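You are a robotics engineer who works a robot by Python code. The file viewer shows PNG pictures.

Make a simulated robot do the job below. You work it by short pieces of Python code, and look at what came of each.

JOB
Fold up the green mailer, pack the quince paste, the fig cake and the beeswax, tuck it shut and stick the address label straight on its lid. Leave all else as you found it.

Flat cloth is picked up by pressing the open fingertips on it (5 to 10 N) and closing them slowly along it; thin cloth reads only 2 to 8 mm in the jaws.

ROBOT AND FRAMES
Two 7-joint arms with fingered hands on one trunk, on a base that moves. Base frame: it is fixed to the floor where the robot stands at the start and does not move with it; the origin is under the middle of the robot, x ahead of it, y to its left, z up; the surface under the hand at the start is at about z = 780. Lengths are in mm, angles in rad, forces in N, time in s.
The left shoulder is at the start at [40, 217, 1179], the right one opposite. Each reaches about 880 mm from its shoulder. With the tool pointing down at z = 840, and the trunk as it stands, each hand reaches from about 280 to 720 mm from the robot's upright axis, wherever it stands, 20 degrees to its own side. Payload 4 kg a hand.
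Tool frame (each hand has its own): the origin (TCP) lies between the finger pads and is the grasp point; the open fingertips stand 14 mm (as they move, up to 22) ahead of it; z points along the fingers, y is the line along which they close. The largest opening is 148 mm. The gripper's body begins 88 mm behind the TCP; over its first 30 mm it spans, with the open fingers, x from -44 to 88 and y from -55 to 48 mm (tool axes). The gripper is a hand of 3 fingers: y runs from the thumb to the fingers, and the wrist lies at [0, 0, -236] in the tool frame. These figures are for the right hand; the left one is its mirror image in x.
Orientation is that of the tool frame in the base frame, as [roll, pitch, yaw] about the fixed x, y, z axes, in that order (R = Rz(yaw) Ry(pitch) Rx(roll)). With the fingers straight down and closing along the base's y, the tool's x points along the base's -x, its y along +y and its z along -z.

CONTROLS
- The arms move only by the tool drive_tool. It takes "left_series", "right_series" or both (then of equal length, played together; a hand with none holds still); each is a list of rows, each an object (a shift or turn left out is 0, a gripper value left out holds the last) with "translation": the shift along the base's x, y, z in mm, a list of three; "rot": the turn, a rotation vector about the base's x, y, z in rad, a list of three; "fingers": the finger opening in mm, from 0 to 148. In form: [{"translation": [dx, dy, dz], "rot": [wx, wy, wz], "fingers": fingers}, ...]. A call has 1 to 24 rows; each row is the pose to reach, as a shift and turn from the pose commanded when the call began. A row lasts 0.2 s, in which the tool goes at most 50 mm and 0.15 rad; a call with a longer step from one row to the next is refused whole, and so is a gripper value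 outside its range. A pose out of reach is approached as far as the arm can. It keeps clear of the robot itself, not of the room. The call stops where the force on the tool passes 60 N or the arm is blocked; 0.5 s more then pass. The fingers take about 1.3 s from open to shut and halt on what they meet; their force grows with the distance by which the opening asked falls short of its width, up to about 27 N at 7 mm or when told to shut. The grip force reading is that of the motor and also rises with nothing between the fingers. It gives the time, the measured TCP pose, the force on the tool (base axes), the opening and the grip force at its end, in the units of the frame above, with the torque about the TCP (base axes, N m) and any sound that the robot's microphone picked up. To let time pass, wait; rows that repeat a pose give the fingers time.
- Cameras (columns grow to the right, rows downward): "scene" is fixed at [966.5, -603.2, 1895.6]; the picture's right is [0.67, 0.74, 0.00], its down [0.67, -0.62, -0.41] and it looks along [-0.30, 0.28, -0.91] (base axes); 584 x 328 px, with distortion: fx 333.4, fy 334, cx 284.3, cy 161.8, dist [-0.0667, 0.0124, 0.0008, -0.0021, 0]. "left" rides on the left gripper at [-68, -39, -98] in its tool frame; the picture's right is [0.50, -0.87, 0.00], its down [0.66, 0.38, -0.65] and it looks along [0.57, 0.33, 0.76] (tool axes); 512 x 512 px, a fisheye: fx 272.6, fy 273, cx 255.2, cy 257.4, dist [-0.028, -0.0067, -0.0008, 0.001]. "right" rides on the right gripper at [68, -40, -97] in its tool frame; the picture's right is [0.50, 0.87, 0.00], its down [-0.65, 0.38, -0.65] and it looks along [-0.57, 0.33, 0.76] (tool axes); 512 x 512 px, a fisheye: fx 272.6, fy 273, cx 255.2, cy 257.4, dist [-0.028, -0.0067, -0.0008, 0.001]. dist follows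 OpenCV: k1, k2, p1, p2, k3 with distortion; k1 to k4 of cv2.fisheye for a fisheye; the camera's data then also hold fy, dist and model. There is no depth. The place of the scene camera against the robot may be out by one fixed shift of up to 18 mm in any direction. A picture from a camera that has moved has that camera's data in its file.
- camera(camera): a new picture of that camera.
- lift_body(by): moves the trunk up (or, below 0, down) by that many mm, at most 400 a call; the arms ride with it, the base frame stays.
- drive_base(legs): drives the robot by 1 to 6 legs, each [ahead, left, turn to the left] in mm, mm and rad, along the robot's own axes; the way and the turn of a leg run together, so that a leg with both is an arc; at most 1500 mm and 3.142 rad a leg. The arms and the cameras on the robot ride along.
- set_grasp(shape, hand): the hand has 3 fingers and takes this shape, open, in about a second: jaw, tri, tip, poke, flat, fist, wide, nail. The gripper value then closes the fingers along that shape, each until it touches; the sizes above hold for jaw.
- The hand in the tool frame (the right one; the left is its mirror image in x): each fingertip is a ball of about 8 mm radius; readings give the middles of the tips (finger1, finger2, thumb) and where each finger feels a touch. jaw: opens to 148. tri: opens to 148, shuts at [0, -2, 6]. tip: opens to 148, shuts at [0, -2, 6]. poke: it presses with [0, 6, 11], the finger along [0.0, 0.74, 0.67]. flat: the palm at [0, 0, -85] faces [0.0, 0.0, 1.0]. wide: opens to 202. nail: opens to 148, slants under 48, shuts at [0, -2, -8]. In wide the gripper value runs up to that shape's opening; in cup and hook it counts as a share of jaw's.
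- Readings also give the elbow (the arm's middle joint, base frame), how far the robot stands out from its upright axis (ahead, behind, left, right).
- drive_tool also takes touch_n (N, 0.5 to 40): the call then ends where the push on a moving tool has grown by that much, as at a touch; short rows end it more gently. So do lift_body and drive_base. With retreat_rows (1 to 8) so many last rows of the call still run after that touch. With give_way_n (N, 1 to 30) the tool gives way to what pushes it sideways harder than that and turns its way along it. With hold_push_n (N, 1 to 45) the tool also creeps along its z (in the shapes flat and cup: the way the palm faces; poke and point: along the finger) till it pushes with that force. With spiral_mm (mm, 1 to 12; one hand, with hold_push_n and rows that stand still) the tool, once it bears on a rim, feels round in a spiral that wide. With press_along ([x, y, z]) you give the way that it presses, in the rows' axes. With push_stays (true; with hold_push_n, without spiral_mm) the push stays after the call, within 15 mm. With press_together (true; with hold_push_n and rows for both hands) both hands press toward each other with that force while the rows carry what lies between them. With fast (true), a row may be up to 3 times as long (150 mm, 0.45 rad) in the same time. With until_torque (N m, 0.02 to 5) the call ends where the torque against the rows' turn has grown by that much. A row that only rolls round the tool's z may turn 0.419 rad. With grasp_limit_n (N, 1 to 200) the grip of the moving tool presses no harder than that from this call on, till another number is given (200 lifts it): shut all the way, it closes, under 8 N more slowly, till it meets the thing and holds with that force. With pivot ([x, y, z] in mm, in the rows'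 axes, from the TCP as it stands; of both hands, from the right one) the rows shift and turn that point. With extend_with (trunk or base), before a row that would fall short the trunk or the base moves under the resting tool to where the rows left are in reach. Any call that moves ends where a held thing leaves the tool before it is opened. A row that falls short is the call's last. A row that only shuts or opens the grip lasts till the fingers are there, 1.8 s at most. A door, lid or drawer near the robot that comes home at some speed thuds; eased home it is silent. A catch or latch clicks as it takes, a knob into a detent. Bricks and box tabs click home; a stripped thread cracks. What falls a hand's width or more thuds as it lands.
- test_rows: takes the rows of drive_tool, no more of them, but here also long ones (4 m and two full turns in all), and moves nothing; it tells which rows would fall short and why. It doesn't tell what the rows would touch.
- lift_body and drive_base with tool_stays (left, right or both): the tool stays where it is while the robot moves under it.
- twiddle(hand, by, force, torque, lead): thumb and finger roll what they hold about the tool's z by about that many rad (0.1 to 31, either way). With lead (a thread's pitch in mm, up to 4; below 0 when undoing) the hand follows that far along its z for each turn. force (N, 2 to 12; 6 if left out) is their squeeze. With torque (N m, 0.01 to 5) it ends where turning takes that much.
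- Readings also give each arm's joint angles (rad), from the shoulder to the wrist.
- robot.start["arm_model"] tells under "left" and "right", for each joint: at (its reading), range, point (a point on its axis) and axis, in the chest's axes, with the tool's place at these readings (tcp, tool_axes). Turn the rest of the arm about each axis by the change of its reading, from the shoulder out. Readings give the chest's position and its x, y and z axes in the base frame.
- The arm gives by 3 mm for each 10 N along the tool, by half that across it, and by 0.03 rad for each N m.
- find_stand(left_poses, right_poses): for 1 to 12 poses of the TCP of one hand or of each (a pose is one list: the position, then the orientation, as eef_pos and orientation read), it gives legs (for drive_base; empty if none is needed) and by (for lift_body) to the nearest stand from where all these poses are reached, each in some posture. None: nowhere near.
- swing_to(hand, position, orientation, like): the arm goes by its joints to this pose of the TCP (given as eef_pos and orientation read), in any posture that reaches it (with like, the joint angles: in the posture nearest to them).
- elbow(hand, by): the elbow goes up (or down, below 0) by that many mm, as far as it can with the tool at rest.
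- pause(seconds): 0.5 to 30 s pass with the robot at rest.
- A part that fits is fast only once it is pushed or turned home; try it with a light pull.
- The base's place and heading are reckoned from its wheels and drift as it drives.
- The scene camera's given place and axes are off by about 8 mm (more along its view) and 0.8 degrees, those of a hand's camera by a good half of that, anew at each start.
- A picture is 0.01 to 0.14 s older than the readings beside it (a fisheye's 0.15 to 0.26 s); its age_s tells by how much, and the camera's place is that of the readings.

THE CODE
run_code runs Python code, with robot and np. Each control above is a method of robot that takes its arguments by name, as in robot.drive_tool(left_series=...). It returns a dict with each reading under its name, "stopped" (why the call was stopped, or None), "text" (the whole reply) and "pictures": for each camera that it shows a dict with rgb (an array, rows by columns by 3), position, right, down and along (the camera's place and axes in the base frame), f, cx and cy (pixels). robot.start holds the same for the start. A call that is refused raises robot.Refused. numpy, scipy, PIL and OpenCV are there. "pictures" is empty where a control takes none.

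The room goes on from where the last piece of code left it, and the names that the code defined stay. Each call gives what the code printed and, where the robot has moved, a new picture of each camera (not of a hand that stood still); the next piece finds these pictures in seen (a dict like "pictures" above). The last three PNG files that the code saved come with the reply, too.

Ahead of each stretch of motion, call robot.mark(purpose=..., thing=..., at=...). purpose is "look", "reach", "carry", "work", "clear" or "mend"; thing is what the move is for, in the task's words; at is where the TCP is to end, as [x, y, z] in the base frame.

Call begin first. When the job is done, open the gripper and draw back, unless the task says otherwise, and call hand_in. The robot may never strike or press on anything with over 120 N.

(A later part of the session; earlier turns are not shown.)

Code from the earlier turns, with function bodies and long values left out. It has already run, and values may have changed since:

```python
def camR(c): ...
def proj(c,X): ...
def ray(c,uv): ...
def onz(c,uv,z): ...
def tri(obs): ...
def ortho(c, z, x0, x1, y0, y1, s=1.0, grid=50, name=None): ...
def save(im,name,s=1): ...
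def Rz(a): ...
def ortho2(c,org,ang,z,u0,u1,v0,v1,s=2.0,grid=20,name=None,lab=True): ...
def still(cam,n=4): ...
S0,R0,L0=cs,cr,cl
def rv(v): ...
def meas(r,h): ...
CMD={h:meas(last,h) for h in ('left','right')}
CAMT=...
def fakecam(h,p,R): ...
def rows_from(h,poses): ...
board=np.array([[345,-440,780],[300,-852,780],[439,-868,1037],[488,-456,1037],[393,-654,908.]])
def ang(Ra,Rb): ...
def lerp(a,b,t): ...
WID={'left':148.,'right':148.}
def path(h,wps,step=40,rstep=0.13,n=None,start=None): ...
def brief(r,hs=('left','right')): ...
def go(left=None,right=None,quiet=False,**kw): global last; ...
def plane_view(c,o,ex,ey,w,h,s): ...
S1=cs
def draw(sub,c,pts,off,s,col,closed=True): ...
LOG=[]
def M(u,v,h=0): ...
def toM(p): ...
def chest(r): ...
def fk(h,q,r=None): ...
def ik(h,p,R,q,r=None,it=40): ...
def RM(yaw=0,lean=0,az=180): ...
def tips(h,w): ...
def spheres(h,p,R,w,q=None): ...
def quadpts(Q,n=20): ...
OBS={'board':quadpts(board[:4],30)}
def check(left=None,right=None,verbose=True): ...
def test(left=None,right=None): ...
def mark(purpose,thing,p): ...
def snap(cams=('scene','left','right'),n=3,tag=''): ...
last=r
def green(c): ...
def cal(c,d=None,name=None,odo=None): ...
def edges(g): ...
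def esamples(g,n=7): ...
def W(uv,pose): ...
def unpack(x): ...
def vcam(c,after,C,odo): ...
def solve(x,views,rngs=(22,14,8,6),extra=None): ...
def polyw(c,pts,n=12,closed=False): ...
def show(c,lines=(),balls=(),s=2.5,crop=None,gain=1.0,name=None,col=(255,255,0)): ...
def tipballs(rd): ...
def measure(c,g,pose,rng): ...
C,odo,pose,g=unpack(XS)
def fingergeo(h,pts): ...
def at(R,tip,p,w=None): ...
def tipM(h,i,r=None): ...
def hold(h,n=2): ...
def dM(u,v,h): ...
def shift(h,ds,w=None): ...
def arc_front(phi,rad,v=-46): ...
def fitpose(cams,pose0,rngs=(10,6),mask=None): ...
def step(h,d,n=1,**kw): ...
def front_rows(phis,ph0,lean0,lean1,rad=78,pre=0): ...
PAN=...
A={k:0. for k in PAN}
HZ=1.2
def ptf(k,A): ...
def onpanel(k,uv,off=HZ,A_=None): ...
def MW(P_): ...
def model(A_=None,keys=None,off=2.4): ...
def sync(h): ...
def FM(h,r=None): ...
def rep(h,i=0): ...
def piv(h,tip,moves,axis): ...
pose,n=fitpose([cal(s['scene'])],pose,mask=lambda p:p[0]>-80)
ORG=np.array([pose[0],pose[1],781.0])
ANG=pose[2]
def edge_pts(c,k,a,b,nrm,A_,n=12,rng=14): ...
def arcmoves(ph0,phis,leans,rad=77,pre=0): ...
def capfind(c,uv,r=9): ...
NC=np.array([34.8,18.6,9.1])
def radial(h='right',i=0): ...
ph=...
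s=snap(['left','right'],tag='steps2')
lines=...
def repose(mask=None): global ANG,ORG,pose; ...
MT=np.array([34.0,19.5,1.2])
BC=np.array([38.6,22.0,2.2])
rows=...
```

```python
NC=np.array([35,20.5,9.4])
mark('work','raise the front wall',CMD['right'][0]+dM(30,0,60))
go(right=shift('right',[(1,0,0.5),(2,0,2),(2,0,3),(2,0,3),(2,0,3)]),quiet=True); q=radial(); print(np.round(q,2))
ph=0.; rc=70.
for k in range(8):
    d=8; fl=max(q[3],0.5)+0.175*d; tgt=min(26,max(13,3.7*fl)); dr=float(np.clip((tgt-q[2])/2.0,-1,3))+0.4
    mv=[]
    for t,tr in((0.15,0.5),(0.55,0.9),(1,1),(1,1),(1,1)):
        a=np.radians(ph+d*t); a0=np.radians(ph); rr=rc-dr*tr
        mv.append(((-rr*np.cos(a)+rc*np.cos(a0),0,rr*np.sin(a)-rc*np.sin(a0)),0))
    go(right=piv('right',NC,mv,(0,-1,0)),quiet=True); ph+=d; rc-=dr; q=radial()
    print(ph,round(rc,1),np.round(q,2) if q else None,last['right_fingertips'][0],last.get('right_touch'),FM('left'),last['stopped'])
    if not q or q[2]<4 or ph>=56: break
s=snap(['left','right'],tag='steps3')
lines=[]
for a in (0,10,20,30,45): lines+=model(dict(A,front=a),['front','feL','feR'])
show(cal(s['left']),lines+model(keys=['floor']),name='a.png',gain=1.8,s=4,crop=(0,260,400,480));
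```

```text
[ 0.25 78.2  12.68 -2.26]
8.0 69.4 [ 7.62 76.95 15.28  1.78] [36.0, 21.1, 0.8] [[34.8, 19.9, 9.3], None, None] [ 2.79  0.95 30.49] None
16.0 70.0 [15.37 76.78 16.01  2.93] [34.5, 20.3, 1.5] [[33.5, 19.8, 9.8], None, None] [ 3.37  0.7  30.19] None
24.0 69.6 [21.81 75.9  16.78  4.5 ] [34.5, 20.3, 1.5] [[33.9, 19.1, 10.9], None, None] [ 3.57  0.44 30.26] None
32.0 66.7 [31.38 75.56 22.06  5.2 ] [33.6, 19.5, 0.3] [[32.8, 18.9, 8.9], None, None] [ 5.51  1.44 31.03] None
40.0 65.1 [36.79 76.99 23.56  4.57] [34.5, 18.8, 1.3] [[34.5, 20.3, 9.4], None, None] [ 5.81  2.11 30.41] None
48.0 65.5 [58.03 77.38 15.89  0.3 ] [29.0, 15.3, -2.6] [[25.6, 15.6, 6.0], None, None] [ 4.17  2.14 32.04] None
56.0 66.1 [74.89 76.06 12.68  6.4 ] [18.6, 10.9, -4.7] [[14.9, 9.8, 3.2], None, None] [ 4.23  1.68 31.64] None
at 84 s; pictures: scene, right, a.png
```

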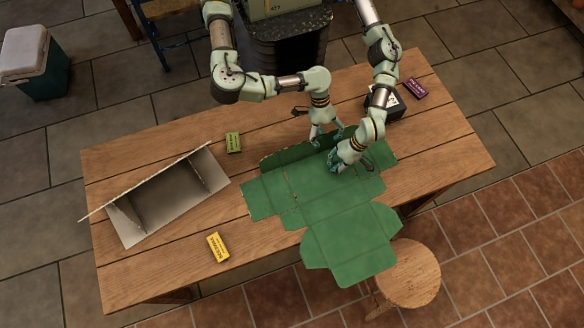

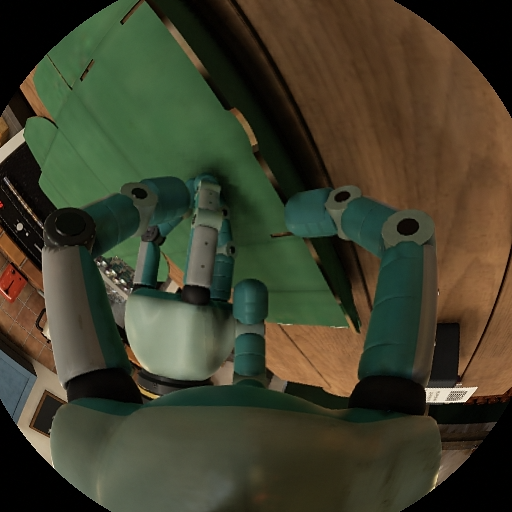

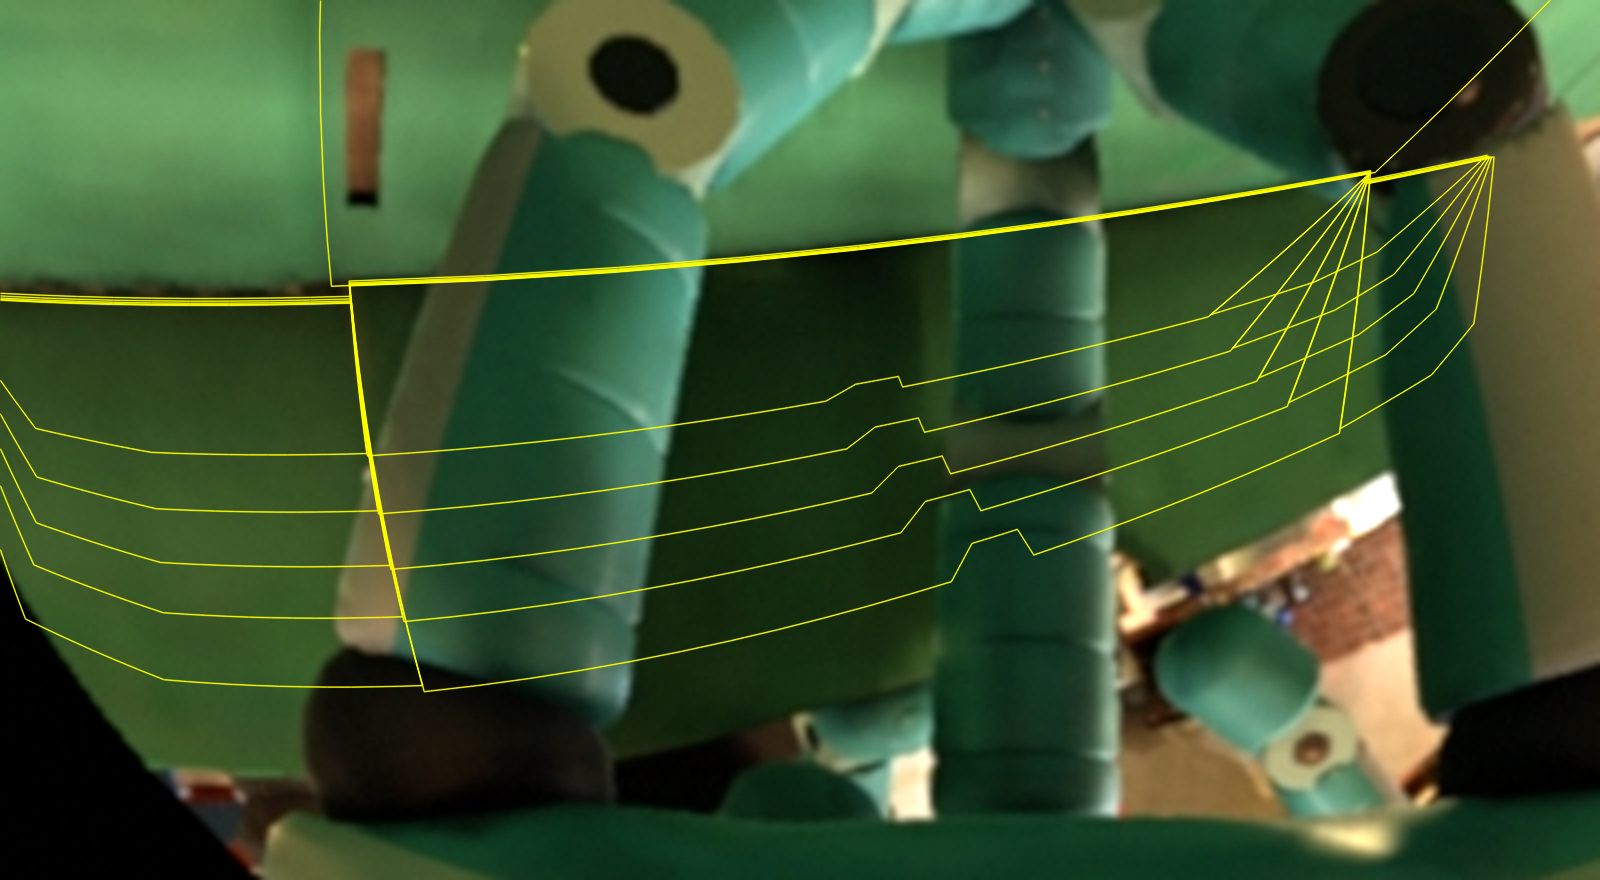

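```python
MT=np.array([34.0,19.5,1.2])
print(toM(CMD['right'][0]+CMD['right'][1]@MT),toM(meas(last,'right')[0]+meas(last,'right')[1]@MT))
def polar(ph,rad,v): return M(-80-rad*np.cos(np.radians(ph)),v,1.2+rad*np.sin(np.radians(ph)))
Rr=RM(30,22,180)
rows=path('right',[at(CMD['right'][1],MT,polar(58,88,46),64),at(Rr,MT,polar(52,100,36),64),at(Rr,MT,polar(32,100,-25),64)],step=16)
check(None,rows)
mark('reach','outer face of the front wall',rows[-1][0])
go(right=rows,quiet=True); rep('right'); print(last['right_fingertips'])
s=snap(tag='front released')
lines=[]
for a in (30,40,50,60): lines+=model(dict(A,front=a),['front','feL','feR'])
show(cal(s['left']),lines+model(keys=['floor']),name='a.png',gain=1.8,s=3,crop=(0,240,512,480));
show(cal(s['right']),lines+model(keys=['floor']),name='b.png',gain=1.8,s=2.5);
```

```text
[-124.02   45.55   67.14] [-120.13   46.06   67.62]
7 rows {'right -ikerr': (np.float64(-0.2), 0), 'right board': (95, 6, 33), 'right disp': (187, 0, 8), 'hands': (23, 0, (13, 7))}
  right [ 1.48  0.49 -1.85  2.03 -2.65  1.59  2.22] elbow [-253. -292.  363.]
None tip [-160.55  -25.45   50.44] [33.6, 20.1, 1.0] F [ 0.24 -1.29  0.5 ] touch None [] []
[[33.6, 20.1, 1.0], [-34.0, 20.1, 0.6], [0.5, -39.5, 0.4]]
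at 86 s; pictures: scene, right, a.png, b.png
```

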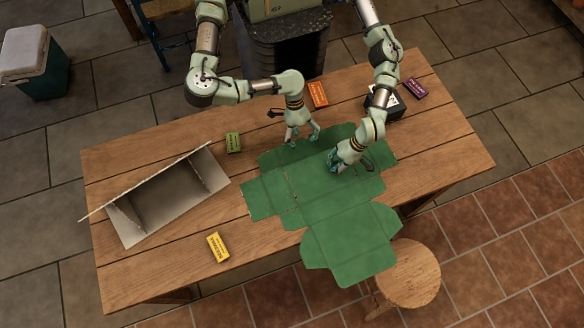

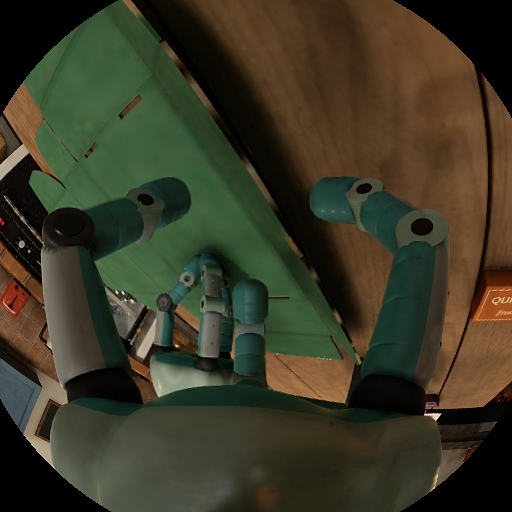

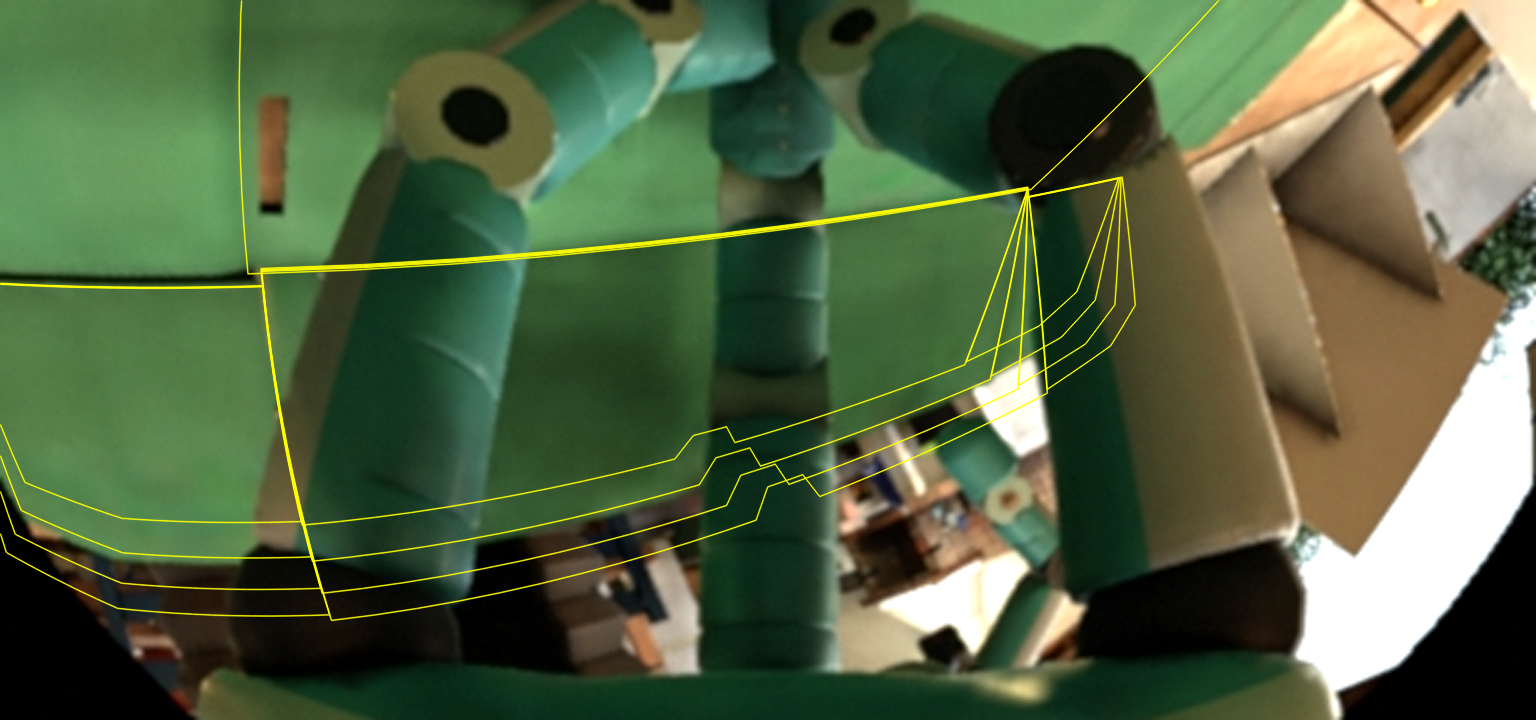

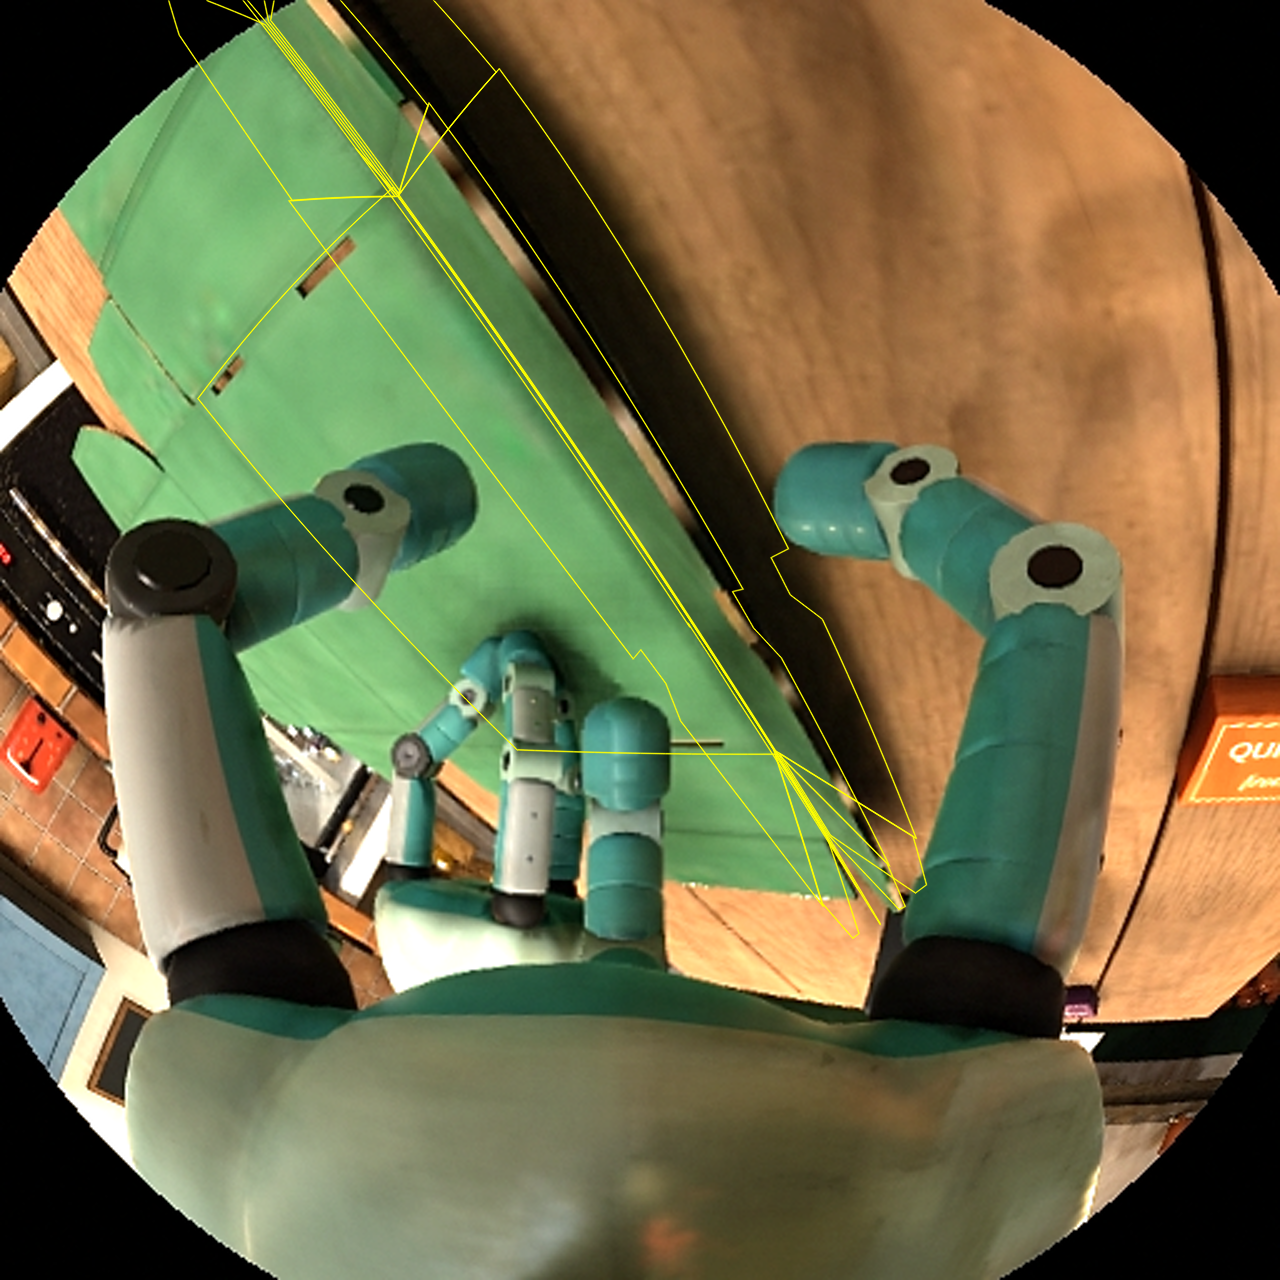

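```python
repose(lambda p:p[0]>-80)
A['front']=42.
GEO={'jaw':{0:[(38,-43),(20,-15),(6.5,6)],148:[(67,-50),(80,-17),(82,6)]},
     'nail':{0:[(52,-44),(30,-15),(7,-8)],44:[(67,-49),(53,-16.5),(30,-8)],64:[(66,-49),(54,-15.5),(39.5,1)],80:[(56,-47),(52,-16),(48,6)],148:[(67,-50),(80,-17),(82,6)]}}
SHAPE={'left':'jaw','right':'nail'}
def links(shape,w):
    ks=sorted(GEO[shape]); V=np.array([GEO[shape][k] for k in ks],float)
    return np.array([[np.interp(w,ks,V[:,i,j]) for j in range(2)] for i in range(3)])
def fdir(h,i):
    sx=1 if h=='right' else -1
    return np.array([[sx*0.866,0.5,0],[-sx*0.866,0.5,0],[0,-1.,0]][i])
def tipT(h,i,w,shape=None):
    r,z=links(shape or SHAPE[h],w)[2]; return fdir(h,i)*r+[0,0,z]
def handS(h,w,shape=None):
    L=np.r_[[(41,-88)],links(shape or SHAPE[h],w)]; S=[]; nm=[]
    for i in range(3):
        for j,(n_,r0,r1) in enumerate(((6,12,12),(5,11,10),(4,10,8))):
            for t in np.linspace(0,1,n_+1)[1:]:
                r,z=L[j]*(1-t)+L[j+1]*t; S.append(np.r_[fdir(h,i)*r+[0,0,z],r0+(r1-r0)*t]); nm.append('f%d.%d'%(i,j))
        S.append(np.r_[fdir(h,i)*33+[0,0,-100],19]); nm.append('palm')
    for z,r in((-122,40),(-150,36),(-180,36),(-205,42),(-236,55)): S.append([0,0,z,r]); nm.append('body%d'%z)
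    cpos=CAMT[h][0]; S.append(np.r_[cpos*[1.08,1.08,1]+[0,0,-10],20]); nm.append('cam'); S.append(np.r_[cpos*[0.75,0.75,1]+[0,0,-28],16]); nm.append('cam')
    return np.array(S,float),nm
def spheres(h,p,R,w,q=None,shape=None):
    S,nm=handS(h,w,shape); S=np.c_[p+S[:,:3]@R.T,S[:,3]]
    if q is not None:
        pts=fk(h,q)[2]
        S=np.r_[S,[np.r_[pts[5]+(pts[3]-pts[5])*t,45+15*t] for t in np.linspace(0,1,7)],[np.r_[pts[3]+(pts[1]-pts[3])*t,58] for t in np.linspace(0,1,6)[1:]]]
    return S
from scipy.spatial import ConvexHull
HULL={k:np.array(v[3],float)[ConvexHull(np.array(v[3],float)).vertices] for k,v in PAN.items()}
def pdist(k,X,A_):
    R,t=ptf(k,A_); q=(X-t)@R; Pn=HULL[k]; E=np.roll(Pn,-1,0)-Pn
    D=q[:,None,:2]-Pn[None]; tt=np.clip((D*E).sum(-1)/(E*E).sum(-1),0,1)
    d2=np.linalg.norm(D-tt[...,None]*E,axis=-1).min(1); ins=((E[None,:,0]*D[...,1]-E[None,:,1]*D[...,0])>0).all(1)
    d2[ins]=0; return np.hypot(d2,np.maximum(np.abs(q[:,2]-HZ)-HZ,0)),q
CL={'front':246,'back':246,'lid':229,'tuck':220}
for sd in 'LR': CL.update({'fe'+sd:74,'be'+sd:74,'out'+sd:160,'sp'+sd:154,'in'+sd:154,'du'+sd:150})
AREA={k:ConvexHull(HULL[k]).volume for k in PAN}; CEN={k:HULL[k].mean(0) for k in PAN}
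def desc(k): return [k]+[x for c in PAN if PAN[c][0]==k for x in desc(c)]
def qsim(seqs,free,rest,A0=None,sub=3,dy=33.,show_=True,lim=None):
    """frictionless quasi-static run; seqs: {hand:[(p,R,w)]}; returns angles and rest angles"""
    from scipy.optimize import minimize
    rest=dict(rest); cur=dict(A0 or rest); moving=sorted({x for k in free for x in desc(k)}); out=[]
    n=max(len(v) for v in seqs.values())
    for i in range(n):
        for t in (np.linspace(0,1,sub+1)[1:] if i else [1.]):
            SS=[];NM=[]
            for h,sq in seqs.items():
                a=sq[min(max(i-1,0),len(sq)-1)]; b=sq[min(i,len(sq)-1)]; p,R=lerp(a,b,t); w=a[2]+(b[2]-a[2])*t
                S=spheres(h,p,R,w); SS.append(np.c_[toM(S[:,:3]),S[:,3]]); NM+=[h[0]+':'+x for x in handS(h,w)[1]]
            S=np.concatenate(SS)
            near={k:np.where(pdist(k,S[:,:3],cur)[0]-S[:,3]<25)[0] for k in moving}
            def En(x):
                a=dict(cur); a.update(zip(free,x)); e=0
                for k in free:
                    d=abs(a[k]-rest[k]); kk=3.05*CL[k]*(np.pi/180)**2
                    e+=0.5*kk*d*d if d<dy else kk*dy*(d-dy/2)
                for k in moving:
                    e+=AREA[k]*4.4e-6*onpanel(k,CEN[k],HZ,a)[2]
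                    if len(near[k]): e+=2.5*(np.maximum(S[near[k],3]-pdist(k,S[near[k],:3],a)[0],0)**2).sum()
                return e
            x0=np.array([cur[k] for k in free])
            bd=[(max(x-12,(lim or {}).get(k,(-60,200))[0]),min(x+12,(lim or {}).get(k,(-60,200))[1])) for x,k in zip(x0,free)]
            x=minimize(En,x0,method='L-BFGS-B',bounds=bd,options={'maxiter':40,'eps':1e-3}).x; cur.update(zip(free,x))
            for k in free: rest[k]=float(np.clip(rest[k],cur[k]-dy,cur[k]+dy))
        con=[]
        for k in PAN:
            d=pdist(k,S[:,:3],cur)[0]-S[:,3]; j=d.argmin()
            if d[j]<4: con.append('%s~%s %.0f'%(k,NM[j],d[j]))
        if show_: print(i,{k:round(float(cur[k])) for k in free},con,'low %.0f'%(S[:,2]-S[:,3]).min())
        out.append(dict(cur))
    return out,rest
def unit(v): v=np.asarray(v,float); return v/np.linalg.norm(v)
def hookR(h,i,d,er):
    """tool with its wrist toward d and finger i on the side er (mailer axes)"""
    z=-unit(d); e=unit(np.asarray(er,float)-z*(np.asarray(er,float)@z)); f=fdir(h,i); f=f/np.linalg.norm(f)
    return Rz(ANG)@np.c_[e,np.cross(z,e),z]@np.c_[f,np.cross([0,0,1.],f),[0,0,1.]].T
# obstacles in the present frame
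print('board',toM(board).round()); print('shoulders',[toM(fk(h,last[h+'_joint angles'])[2][1]).round() for h in('left','right')])
ortho2(cal(LOG[-1]['scene']),ORG,ANG,781,-440,420,-560,640,1.2,50,'a.png');
c1,c2,c3=cal(L0,odo=odo),cal(LOG[0]['left']),cal(S1)
show(c2,name='b.png',s=5,crop=(140,140,340,310),gain=2); show(c1,name='c.png',s=5,crop=(70,0,310,150),gain=2);
```

```text
blank moved [ 1.78 -0.13] 0.05 [126]
board [[-282. -350.   -1.]
 [-188. -753.   -1.]
 [ -52. -722.  256.]
 [-142. -317.  256.]
 [-166. -536.  127.]]
shoulders [array([-568.,  298.,  395.]), array([-582., -135.,  395.])]
at 86 s; pictures: a.png, b.png, c.png
```

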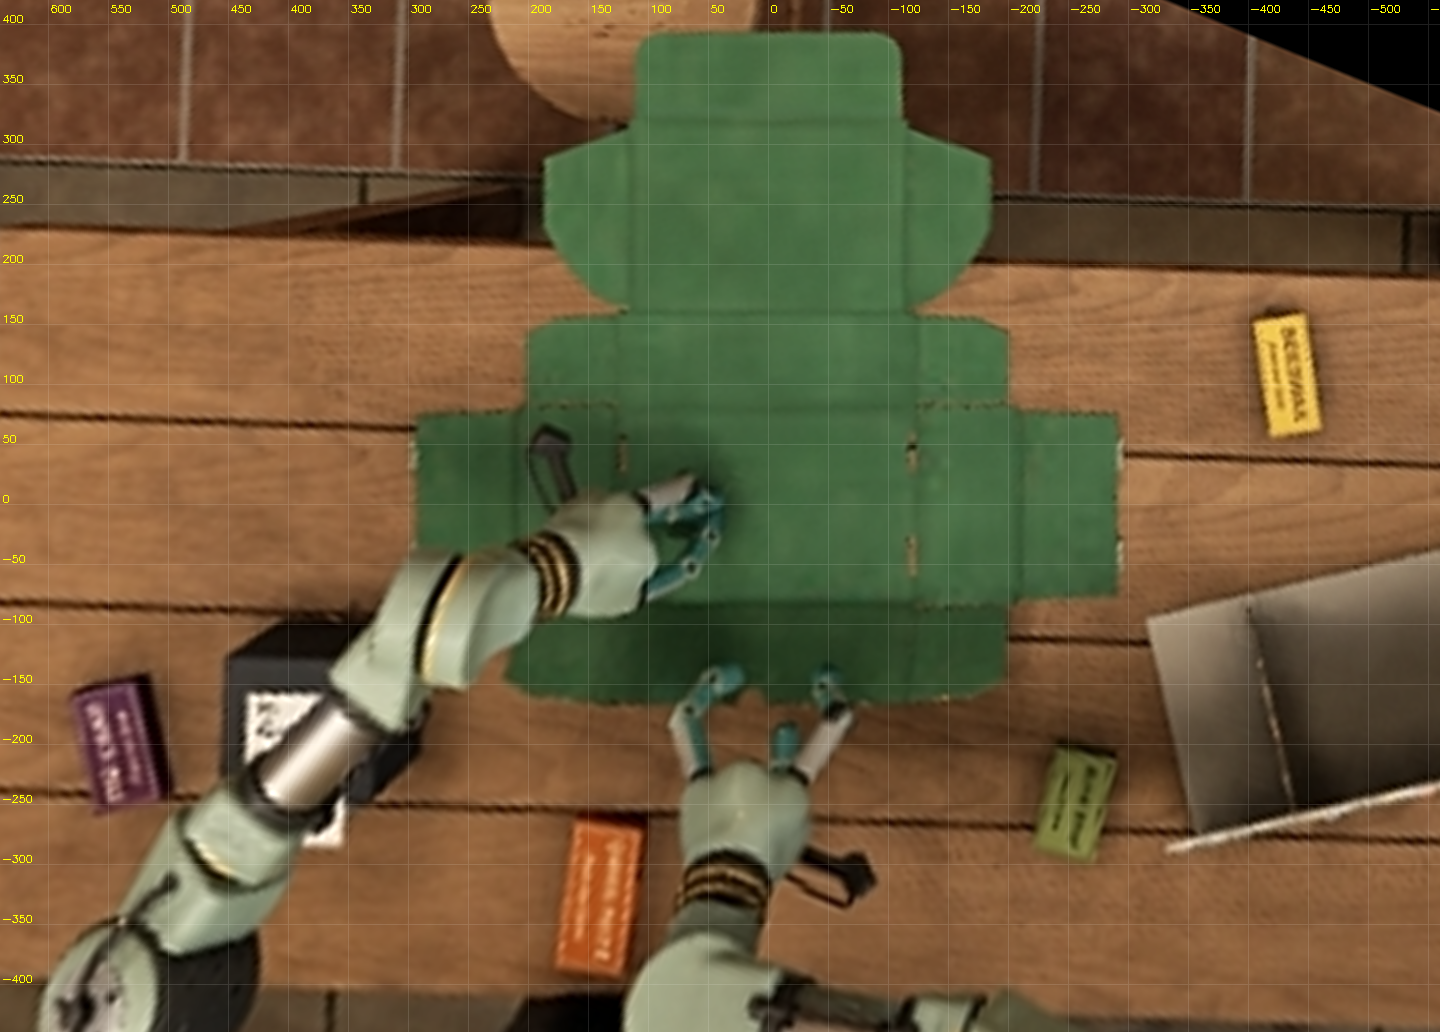

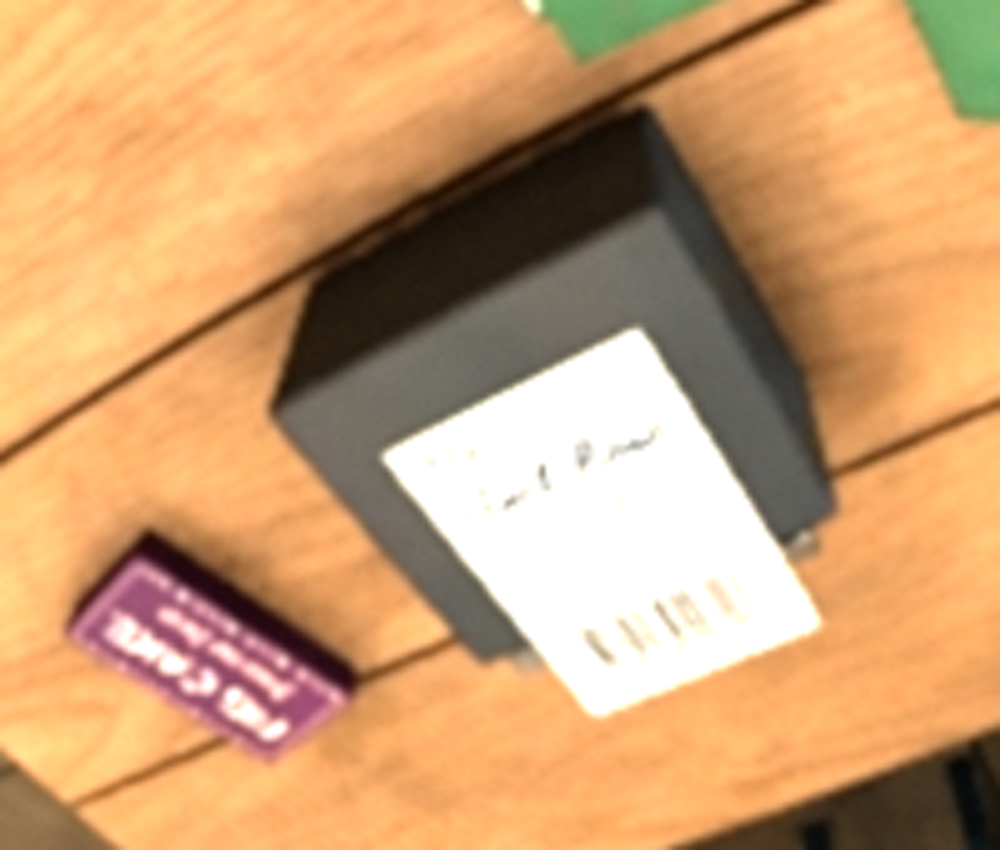

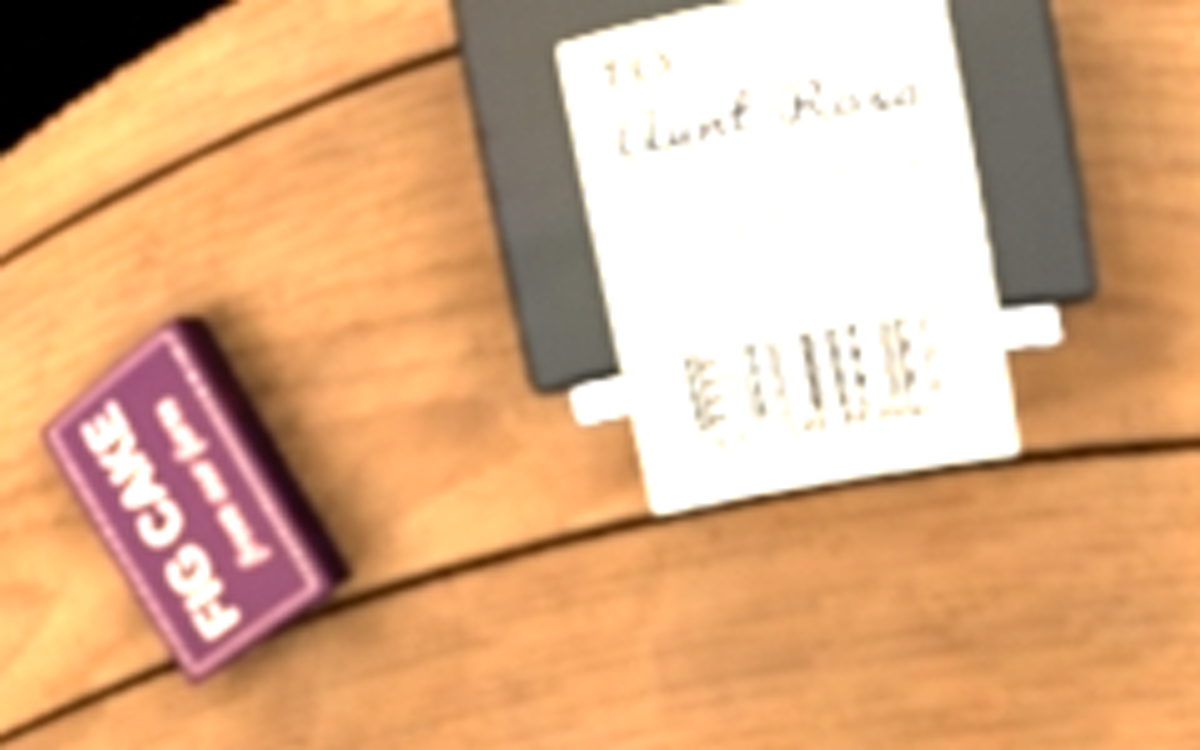

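```python
pb=lambda x,y:(140+(x+.5)/5-.5,140+(y+.5)/5-.5); pc_=lambda x,y:(70+(x+.5)/5-.5,(y+.5)/5-.5)
LAB={}
for nm,b,c in[('lab FL',(382,455),(555,43)),('lab NL',(596,718),(652,517)),('lab NR',(823,622),(1022,453)),('d NL',(478,662),(535,392)),('d NR',(836,512),(1097,295)),('fig a',(68,630),(42,432)),('fig b',(270,762),(195,685))]:
    X,e=tri([(c2,pb(*b)),(c1,pc_(*c))]); LAB[nm]=X; print(nm,X.round(1),toM(X).round(1),np.round(e,1))
zt=(LAB['d NL'][2]+LAB['d NR'][2])/2
dq=np.array([onz(c2,pb(*q),zt) for q in((478,662),(836,512),(664,205),(272,410))]); print(toM(dq).round())
lq=np.array([onz(c2,pb(*q),LAB['lab FL'][2]) for q in((596,718),(823,622),(637,325),(382,455))]); print(toM(lq).round(1))
OBS['disp']=np.r_[quadpts(dq,12),quadpts(dq-[0,0,45],12),quadpts(lq,8)]
```

```text
lab FL [741.1 194.4 858.7] [-119.4  380.1   77.7] [0.4 0.4]
lab NL [633.7 237.1 859.2] [-234.8  384.7   78.2] [0.2 0.2]
lab NR [605.6 164.8 857.8] [-237.4  307.2   76.8] [0. 0.]
d NL [673.7 243.5 854.2] [-199.3  404.    73.2] [0.8 0.8]
d NR [630.2 134.1 855.3] [-204.   286.4   74.3] [0.6 0.6]
fig a [773.8 374.9 797.6] [-148.5  561.2   16.6] [0.4 0.4]
fig b [676.6 386.5 798.5] [-244.   539.9   17.5] [0.3 0.3]
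[[-199.  404.   74.]
 [-204.  287.   74.]
 [ -98.  282.   74.]
 [ -93.  399.   74.]]
[[-235.3  384.8   77.7]
 [-236.5  307.    77.7]
 [-121.3  303.4   77.7]
 [-119.3  380.5   77.7]]
at 86 s; pictures: none, as the robot has not moved
```

```python
SHAPE['left']='nail'
def backpose(phi,d,s=150,v=152,w=44,bend=0.38,fi=0):
    lidb=min(phi,33)*bend; a=dict(A,back=phi,lid=lidb,duL=lidb*1.1)
    Pt=onpanel('duL',(80+s,v),-8,a); n=ptf('duL',a)[0][:,2]
    R=hookR('left',fi,d,-n); return at(R,tipT('left',fi,w),MW(Pt),w)
keys=[(14,(-0.66,0.56,0.5)),(30,(-0.64,0.68,0.36)),(50,(-0.56,0.78,0.28)),(70,(-0.45,0.84,0.3)),(90,(-0.3,0.87,0.38)),(110,(-0.12,0.85,0.5)),(123,(0,0.8,0.6))]
def dirat(phi): return unit([np.interp(phi,[k[0] for k in keys],[k[1][j] for k in keys]) for j in range(3)])
phis=list(np.arange(14,123,7.))+[123]
seq=[backpose(p,dirat(p)) for p in phis]
print([round(ang(a[1],b[1]),2) for a,b in zip(seq,seq[1:])])
for q_,p in zip(seq,phis): 
    wr=toM(q_[0]-236*q_[1][:,2]); print(p,wr.round(),round(np.linalg.norm(wr-[-568,298,395])),end=' | ')
print()
Rh=RM(30,42,180); holdR=at(Rh,(0,0,6),M(-22,-10,12),0)
out,rest=qsim({'left':seq,'right':[holdR]},['back','lid','duL','beL','tuck'],A,dict(A,back=14,lid=5,duL=5))
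print({k:round(v) for k,v in rest.items() if v})
```

```text
[np.float64(0.24), np.float64(0.22), np.float64(0.19), np.float64(0.14), np.float64(0.14), np.float64(0.14), np.float64(0.14), np.float64(0.13), np.float64(0.14), np.float64(0.13), np.float64(0.13), np.float64(0.13), np.float64(0.13), np.float64(0.13), np.float64(0.13), np.float64(0.08)]
14.0 [ 78. 263. 177.] 683 | 21.0 [ 65. 274. 184.] 668 | 28.0 [ 50. 285. 188.] 652 | 35.0 [ 37. 294. 193.] 638 | 42.0 [ 27. 302. 197.] 627 | 49.0 [ 17. 311. 199.] 617 | 56.0 [  7. 318. 206.] 606 | 63.0 [ -3. 324. 212.] 595 | 70.0 [-13. 330. 216.] 585 | 77.0 [-20. 336. 223.] 576 | 84.0 [-27. 341. 228.] 568 | 91.0 [-33. 346. 231.] 561 | 98.0 [-37. 348. 236.] 557 | 105.0 [-40. 350. 239.] 554 | 112.0 [-41. 350. 240.] 552 | 119.0 [-40. 347. 242.] 552 | 123 [-39. 345. 242.] 552 | 
0 {'back': 13, 'lid': 6, 'duL': 7, 'beL': 0, 'tuck': 0} ['floor~r:f0.1 -5', 'front~r:f0.0 -12', 'duL~l:f0.2 -0'] low -2
1 {'back': 20, 'lid': 12, 'duL': 0, 'beL': 0, 'tuck': 0} ['floor~r:f0.1 -5', 'front~r:f0.0 -12', 'duL~l:f0.2 -5'] low -2
2 {'back': 8, 'lid': 0, 'duL': 0, 'beL': 0, 'tuck': 0} ['floor~r:f0.1 -5', 'front~r:f0.0 -12'] low -2
3 {'back': -5, 'lid': -3, 'duL': 0, 'beL': 0, 'tuck': 0} ['floor~r:f0.1 -5', 'front~r:f0.0 -12'] low -2
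4 {'back': -5, 'lid': -3, 'duL': 0, 'beL': 0, 'tuck': 0} ['floor~r:f0.1 -5', 'front~r:f0.0 -12'] low -2
5 {'back': -5, 'lid': -3, 'duL': 0, 'beL': 0, 'tuck': 0} ['floor~r:f0.1 -5', 'front~r:f0.0 -12'] low -2
6 {'back': -5, 'lid': -3, 'duL': 0, 'beL': 0, 'tuck': 0} ['floor~r:f0.1 -5', 'front~r:f0.0 -12'] low -2
7 {'back': -5, 'lid': -3, 'duL': 0, 'beL': 0, 'tuck': 0} ['floor~r:f0.1 -5', 'front~r:f0.0 -12'] low -2
8 {'back': -5, 'lid': -3, 'duL': 0, 'beL': 0, 'tuck': 0} ['floor~r:f0.1 -5', 'front~r:f0.0 -12'] low -2
9 {'back': -5, 'lid': -3, 'duL': 0, 'beL': 0, 'tuck': 0} ['floor~r:f0.1 -5', 'front~r:f0.0 -12'] low -2
10 {'back': -5, 'lid': -3, 'duL': 0, 'beL': 0, 'tuck': 0} ['floor~r:f0.1 -5', 'front~r:f0.0 -12'] low -2
11 {'back': -5, 'lid': -3, 'duL': 0, 'beL': 0, 'tuck': 0} ['floor~r:f0.1 -5', 'front~r:f0.0 -12'] low -2
12 {'back': -5, 'lid': -3, 'duL': 0, 'beL': 0, 'tuck': 0} ['floor~r:f0.1 -5', 'front~r:f0.0 -12'] low -2
13 {'back': -5, 'lid': -3, 'duL': 0, 'beL': 0, 'tuck': 0} ['floor~r:f0.1 -5', 'front~r:f0.0 -12'] low -2
14 {'back': -5, 'lid': -3, 'duL': 0, 'beL': 0, 'tuck': 0} ['floor~r:f0.1 -5', 'front~r:f0.0 -12'] low -2
15 {'back': -5, 'lid': -3, 'duL': 0, 'beL': 0, 'tuck': 0} ['floor~r:f0.1 -5', 'front~r:f0.0 -12'] low -2
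16 {'back': -5, 'lid': -3, 'duL': 0, 'beL': 0, 'tuck': 0} ['floor~r:f0.1 -5', 'front~r:f0.0 -12'] low -2
{'front': 42}
at 86 s; pictures: none, as the robot has not moved
```

```python
import time
def contacts(h,q,A_,lim=8,shape=None):
    S=spheres(h,q[0],q[1],q[2],shape=shape); S=np.c_[toM(S[:,:3]),S[:,3]]; nm=handS(h,q[2],shape)[1]; o=[]
    for k in PAN:
        d=pdist(k,S[:,:3],A_)[0]-S[:,3]; j=d.argmin()
        if d[j]<lim: o.append('%s~%s %.0f'%(k,nm[j],d[j]))
    return o
for yaw in (30,90):
  for lean in (25,32,40):
    for u in (-10,10):
        q=at(RM(yaw,lean,180),(0,0,6),M(u,-20,12),0)
        print(yaw,lean,u,contacts('right',q,dict(A,back=123,lid=11,duL=12),25,'jaw'))
phis=list(np.arange(22,123,7.))+[123]
keys=[(14,(-0.68,0.6,0.4)),(30,(-0.64,0.7,0.32)),(50,(-0.56,0.79,0.25)),(70,(-0.45,0.85,0.27)),(90,(-0.3,0.88,0.36)),(110,(-0.12,0.86,0.48)),(123,(0,0.8,0.58))]
seq=[backpose(p,dirat(p),s=135,v=148,bend=0.33) for p in phis]
for q_,p in zip(seq,phis): 
    wr=toM(q_[0]-236*q_[1][:,2]); print(p,wr.round(),round(np.linalg.norm(wr-[-568,298,395])),round(np.linalg.norm(wr-[-568,298,275])),end=' | ')
print()
t0=time.time()
out,rest=qsim({'left':seq},['back','lid','duL'],A,dict(A,back=23,lid=7,duL=8),sub=9)
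print({k:round(v) for k,v in rest.items() if v},time.time()-t0)
```

```text
30 25 -10 ['floor~f0.2 -1', 'lid~body-180 -21', 'tuck~body-236 -50']
30 25 10 ['floor~f0.2 -1', 'back~f2.0 17', 'lid~body-180 -35', 'tuck~body-236 -35']
30 32 -10 ['floor~f0.2 -2', 'front~f0.0 19', 'lid~body-180 1', 'tuck~body-236 -34']
30 32 10 ['floor~f0.2 -2', 'back~f2.0 24', 'lid~body-180 -18', 'tuck~body-236 -48']
30 40 -10 ['floor~f0.2 -3', 'front~cam 6', 'lid~body-122 22', 'tuck~body-236 -1', 'feR~cam 17']
30 40 10 ['floor~f0.2 -3', 'front~cam 20', 'lid~body-122 8', 'tuck~body-236 -15']
90 25 -10 ['floor~f0.2 0', 'back~f2.0 20', 'lid~body-180 -21', 'tuck~body-236 -50', 'duR~cam -1']
90 25 10 ['floor~f0.2 0', 'back~f2.0 1', 'lid~body-180 -35', 'tuck~body-236 -35', 'duR~cam 7']
90 32 -10 ['floor~f0.2 -0', 'lid~cam -16', 'tuck~body-236 -34', 'duR~cam -1']
90 32 10 ['floor~f0.2 -0', 'back~f2.0 8', 'lid~body-180 -18', 'tuck~body-236 -48', 'duR~cam 0']
90 40 -10 ['floor~f0.2 -0', 'lid~cam -1', 'tuck~body-236 -1', 'duR~cam 6']
90 40 10 ['floor~f0.2 -0', 'back~f2.1 16', 'lid~cam -15', 'tuck~body-236 -15', 'duR~cam -1']
22.0 [ 48. 280. 161.] 660 627 | 29.0 [ 38. 288. 167.] 648 616 | 36.0 [ 29. 296. 173.] 637 606 | 43.0 [ 21. 303. 177.] 628 597 | 50.0 [ 12. 311. 179.] 619 588 | 57.0 [  4. 317. 186.] 609 579 | 64.0 [ -4. 323. 191.] 600 571 | 71.0 [-12. 329. 196.] 592 563 | 78.0 [-17. 335. 203.] 584 557 | 85.0 [-22. 340. 209.] 578 551 | 92.0 [-26. 344. 214.] 573 547 | 99.0 [-28. 347. 219.] 569 545 | 106.0 [-29. 349. 223.] 568 544 | 113.0 [-29. 348. 226.] 567 543 | 120.0 [-27. 345. 230.] 567 545 | 123 [-26. 343. 231.] 568 546 | 
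0 {'back': 21, 'lid': 9, 'duL': 10} ['duL~l:f0.2 -0'] low 28
1 {'back': 27, 'lid': 12, 'duL': 13} ['duL~l:f0.2 -1'] low 47
2 {'back': 33, 'lid': 15, 'duL': 16} ['duL~l:f0.2 -1'] low 65
3 {'back': 40, 'lid': 15, 'duL': 16} ['duL~l:f0.2 -1'] low 80
4 {'back': 47, 'lid': 15, 'duL': 15} ['duL~l:f0.2 -1'] low 83
5 {'back': 54, 'lid': 15, 'duL': 15} ['duL~l:f0.2 -1'] low 82
6 {'back': 61, 'lid': 15, 'duL': 15} ['duL~l:f0.2 -1'] low 80
7 {'back': 68, 'lid': 15, 'duL': 15} ['duL~l:f0.2 -1'] low 78
8 {'back': 75, 'lid': 15, 'duL': 14} ['duL~l:f0.2 -1'] low 77
9 {'back': 82, 'lid': 15, 'duL': 14} ['duL~l:f0.2 -1'] low 75
10 {'back': 89, 'lid': 15, 'duL': 14} ['duL~l:f0.2 -1'] low 72
11 {'back': 96, 'lid': 15, 'duL': 14} ['duL~l:f0.2 -1'] low 70
12 {'back': 103, 'lid': 16, 'duL': 13} ['duL~l:f0.2 -1'] low 65
13 {'back': 110, 'lid': 16, 'duL': 13} ['duL~l:f0.2 -1'] low 59
14 {'back': 117, 'lid': 16, 'duL': 13} ['duL~l:f0.2 -1'] low 52
15 {'back': 121, 'lid': 16, 'duL': 13} ['duL~l:f0.2 -1'] low 49
{'front': 42, 'back': 88} 37.048691272735596
at 86 s; pictures: none, as the robot has not moved
```

```python
def ptf(k,A):
    par,hp,hd,_=PAN[k]
    if par is None:
        Rk=rv(np.array([0,-1.,0])*np.radians(A.get('floor',0))); hp=np.array([-80,0,HZ]); return Rk,hp-Rk@hp
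    Rp,tp=ptf(par,A); Rk=rv(np.r_[hd,0]*np.radians(A[k])); hp=np.r_[hp,HZ]
    return Rp@Rk, Rp@(hp-Rk@hp)+tp
def check(left=None,right=None,verbose=True,A_=None):
    S={'left':left,'right':right}; n=max(len(v) for v in S.values() if v)
    q={h:np.array(last[h+'_joint angles']) for h in S}; worst={}; big=(1e9,0)
    for i in range(n):
        sp={}
        for h in S:
            if S[h]:
                a=S[h][min(i,len(S[h])-1)]; q[h],ep,er=ik(h,a[0],a[1],q[h]); w=a[2] if len(a)>2 else WID[h]
                worst[h[0]+' -ik']=min(worst.get(h[0]+' -ik',big),(-float(round(ep+er*100,1)),i))
            else: a=CMD[h]; w=WID[h]
            sp[h]=spheres(h,a[0],a[1],w,q[h]); nm=handS(h,w)[1]+['fore']*7+['upper']*5
            if S[h]:
                for k,Pn in OBS.items():
                    d=(np.linalg.norm(sp[h][:,None,:3]-Pn[None],axis=2).min(1)-sp[h][:,3]); j=d.argmin()
                    if d[j]<120: worst[h[0]+' '+k]=min(worst.get(h[0]+' '+k,big),(round(d[j]),i,nm[j]))
                d=sp[h][:,2]-sp[h][:,3]-781; j=d.argmin(); worst[h[0]+' table']=min(worst.get(h[0]+' table',big),(round(d[j]),i,nm[j]))
                if A_ is not None:
                    Ai=A_[min(i,len(A_)-1)] if isinstance(A_,list) else A_
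                    for k in PAN:
                        d=pdist(k,toM(sp[h][:,:3]),Ai)[0]-sp[h][:,3]; j=d.argmin()
                        if d[j]<12: worst[h[0]+' '+k]=min(worst.get(h[0]+' '+k,big),(round(d[j]),i,nm[j]))
        d=np.linalg.norm(sp['left'][:,None,:3]-sp['right'][None,:,:3],axis=2)-sp['left'][:,None,3]-sp['right'][None,:,3]
        jl,jr=np.unravel_index(d.argmin(),d.shape); worst['hands']=min(worst.get('hands',big),(round(d.min()),i,nm[jl],nm[jr]))
    if verbose:
        print(n,'rows',worst)
        for h in S:
            if S[h]: print(' ',h,q[h].round(2),'elbow',toM(fk(h,q[h])[2][3]).round())
def hookpose(a,d,s=138,v=148,off=-8,w=44):
    Pt=onpanel('duL',(80+s,v),off,a); n=ptf('duL',a)[0][:,2]
    return at(hookR('left',0,d,-n),tipT('left',0,w,'nail'),MW(Pt),w)
At=dict(A,floor=30,front=30,back=-4,lid=-2)
dh=unit((-0.64,0.70,0.30))
qh=hookpose(At,dh,off=-14)
print(toM(qh[0]),contacts('left',qh,At,25),toM(qh[0]-236*qh[1][:,2]))
qp=(qh[0]+dM(-25,62,5),qh[1],44); print(contacts('left',qp,At,25))
for tau in (0,10,20): print(tau,contacts('left',qp,dict(At,floor=tau),25))
sync('left'); sync('right')
mid=(M(50,190,130),lerp(CMD['left'],qp,0.5)[1],0)
p1=path('left',[(CMD['left'][0]+dM(5,15,40),CMD['left'][1],0),mid]); p2=path('left',[qp,qh],start=(mid[0],mid[1],148))
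SHAPE['left']='jaw'; check(p1,None,A_=A); SHAPE['left']='nail'; print(contacts('left',(mid[0],mid[1],148),A,40))
check(p1+p2+seq[4:],None)
test(p1+p2+seq[4:])
```

```text
[192.62 128.93 150.28] ['lid~f1.2 14', 'duL~f0.2 6'] [ 40.78 294.99 221.45]
[]
0 []
10 []
20 []
5 rows {'l -ik': (-0.1, 1), 'l table': (35, 0, 'f0.2'), 'hands': (72, 0, 'f1.0', 'f1.1')}
  left [ 1.06  0.6  -0.97  1.31 -1.92  1.17 -0.22] elbow [-278.  474.  258.]
[]
23 rows {'l -ik': (-0.3, 8), 'l table': (42, 0, 'f0.1'), 'hands': (59, 0, 'f1.0', 'f1.1'), 'l disp': (59, 14, 'fore')}
  left [ 0.99  0.55 -0.97  1.19 -1.66  1.41 -2.68] elbow [-281.  457.  232.]
every row is in reach
left fingertips at the last pose, as now bent (base frame): [[750.0, -57.0, 854.0], [747.0, -52.0, 846.0], [741.0, -55.0, 853.0]]
at 86 s; pictures: scene
```

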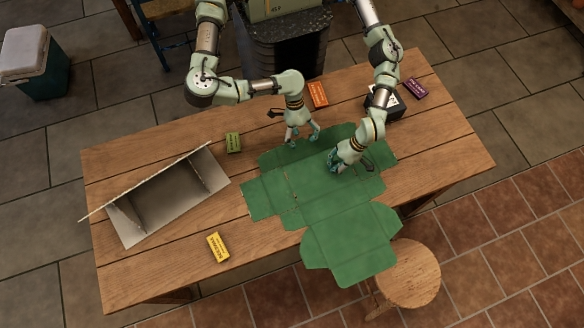

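```python
def shape(h,s):
    global last
    r=robot.set_grasp(shape=s,hand=h); last=r; SHAPE[h]=s; WID[h]=r[h+'_width'] if s not in('jaw','nail','tip','tri') else 148.
    if r['stopped']: print(r['stopped'])
    return r
SHAPE['left']='jaw'
Rt=RM(30,12,180)
pr=path('right',[(M(-128,-35,105),Rt,64)],n=len(p1))
mark('reach','lid of the green mailer',qp[0])
go(p1,pr,quiet=True)
shape('left','nail'); shape('right','jaw')
sync('left'); sync('right')
CT=np.array([5.6,3.2,6])
def wallpt(phi,s,off,v): 
    a=np.radians(phi); return M(-80-s*np.cos(a)+off*np.sin(a),v,1.2+s*np.sin(a)+off*np.cos(a))
p2=path('left',[qp],n=8)
pr=path('right',[(M(-122,-35,88),Rt,20),at(Rt,CT,wallpt(42,64,15,-35),0)],n=8)
check(p2,pr,A_=A)
go(p2,pr)
print(last['left_fingertips'],last['right_fingertips'])
```

```text
8 rows {'l -ik': (-0.1, 5), 'l table': (53, 0, 'f0.2'), 'r -ik': (-0.1, 0), 'r board': (92, 7, 'fore'), 'r table': (47, 7, 'f0.2'), 'hands': (131, 0, 'f1.2', 'f1.2'), 'l disp': (89, 7, 'fore'), 'r front': (5, 7, 'f0.2')}
  left [ 0.99  0.38 -0.66  0.89 -1.66  0.81 -0.55] elbow [-259.  406.  224.]
  right [ 1.49  0.49 -1.8   1.85 -2.38  1.54  2.  ] elbow [-249. -291.  363.]
t 93.0 stopped: None
  left [950.0, -80.4, 931.4] [-1.951, -0.649, -2.498] F [0.4, 0.3, 1.0] T [0.0, 0.03, -0.01] w 46.2 g 10.8
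  right [611.9, -199.8, 842.6] [-3.031, 0.174, -2.954] F [-0.4, -0.2, -0.1] T [0.02, -0.03, -0.02] w 46.2 g 0.1
  | left joints allow a turn about the tool's z of: [2.443, -3.665]
  | right joints allow a turn about the tool's z of: [1.396, -5.411]
[[-24.6, 13.9, -7.4], [24.9, 13.1, -7.9], [0.6, -32.5, -5.6]] [[26.9, 15.5, 5.6], [-21.2, 11.6, 6.3], [-0.4, -35.9, 5.9]]
at 93 s; pictures: scene, right, left
```

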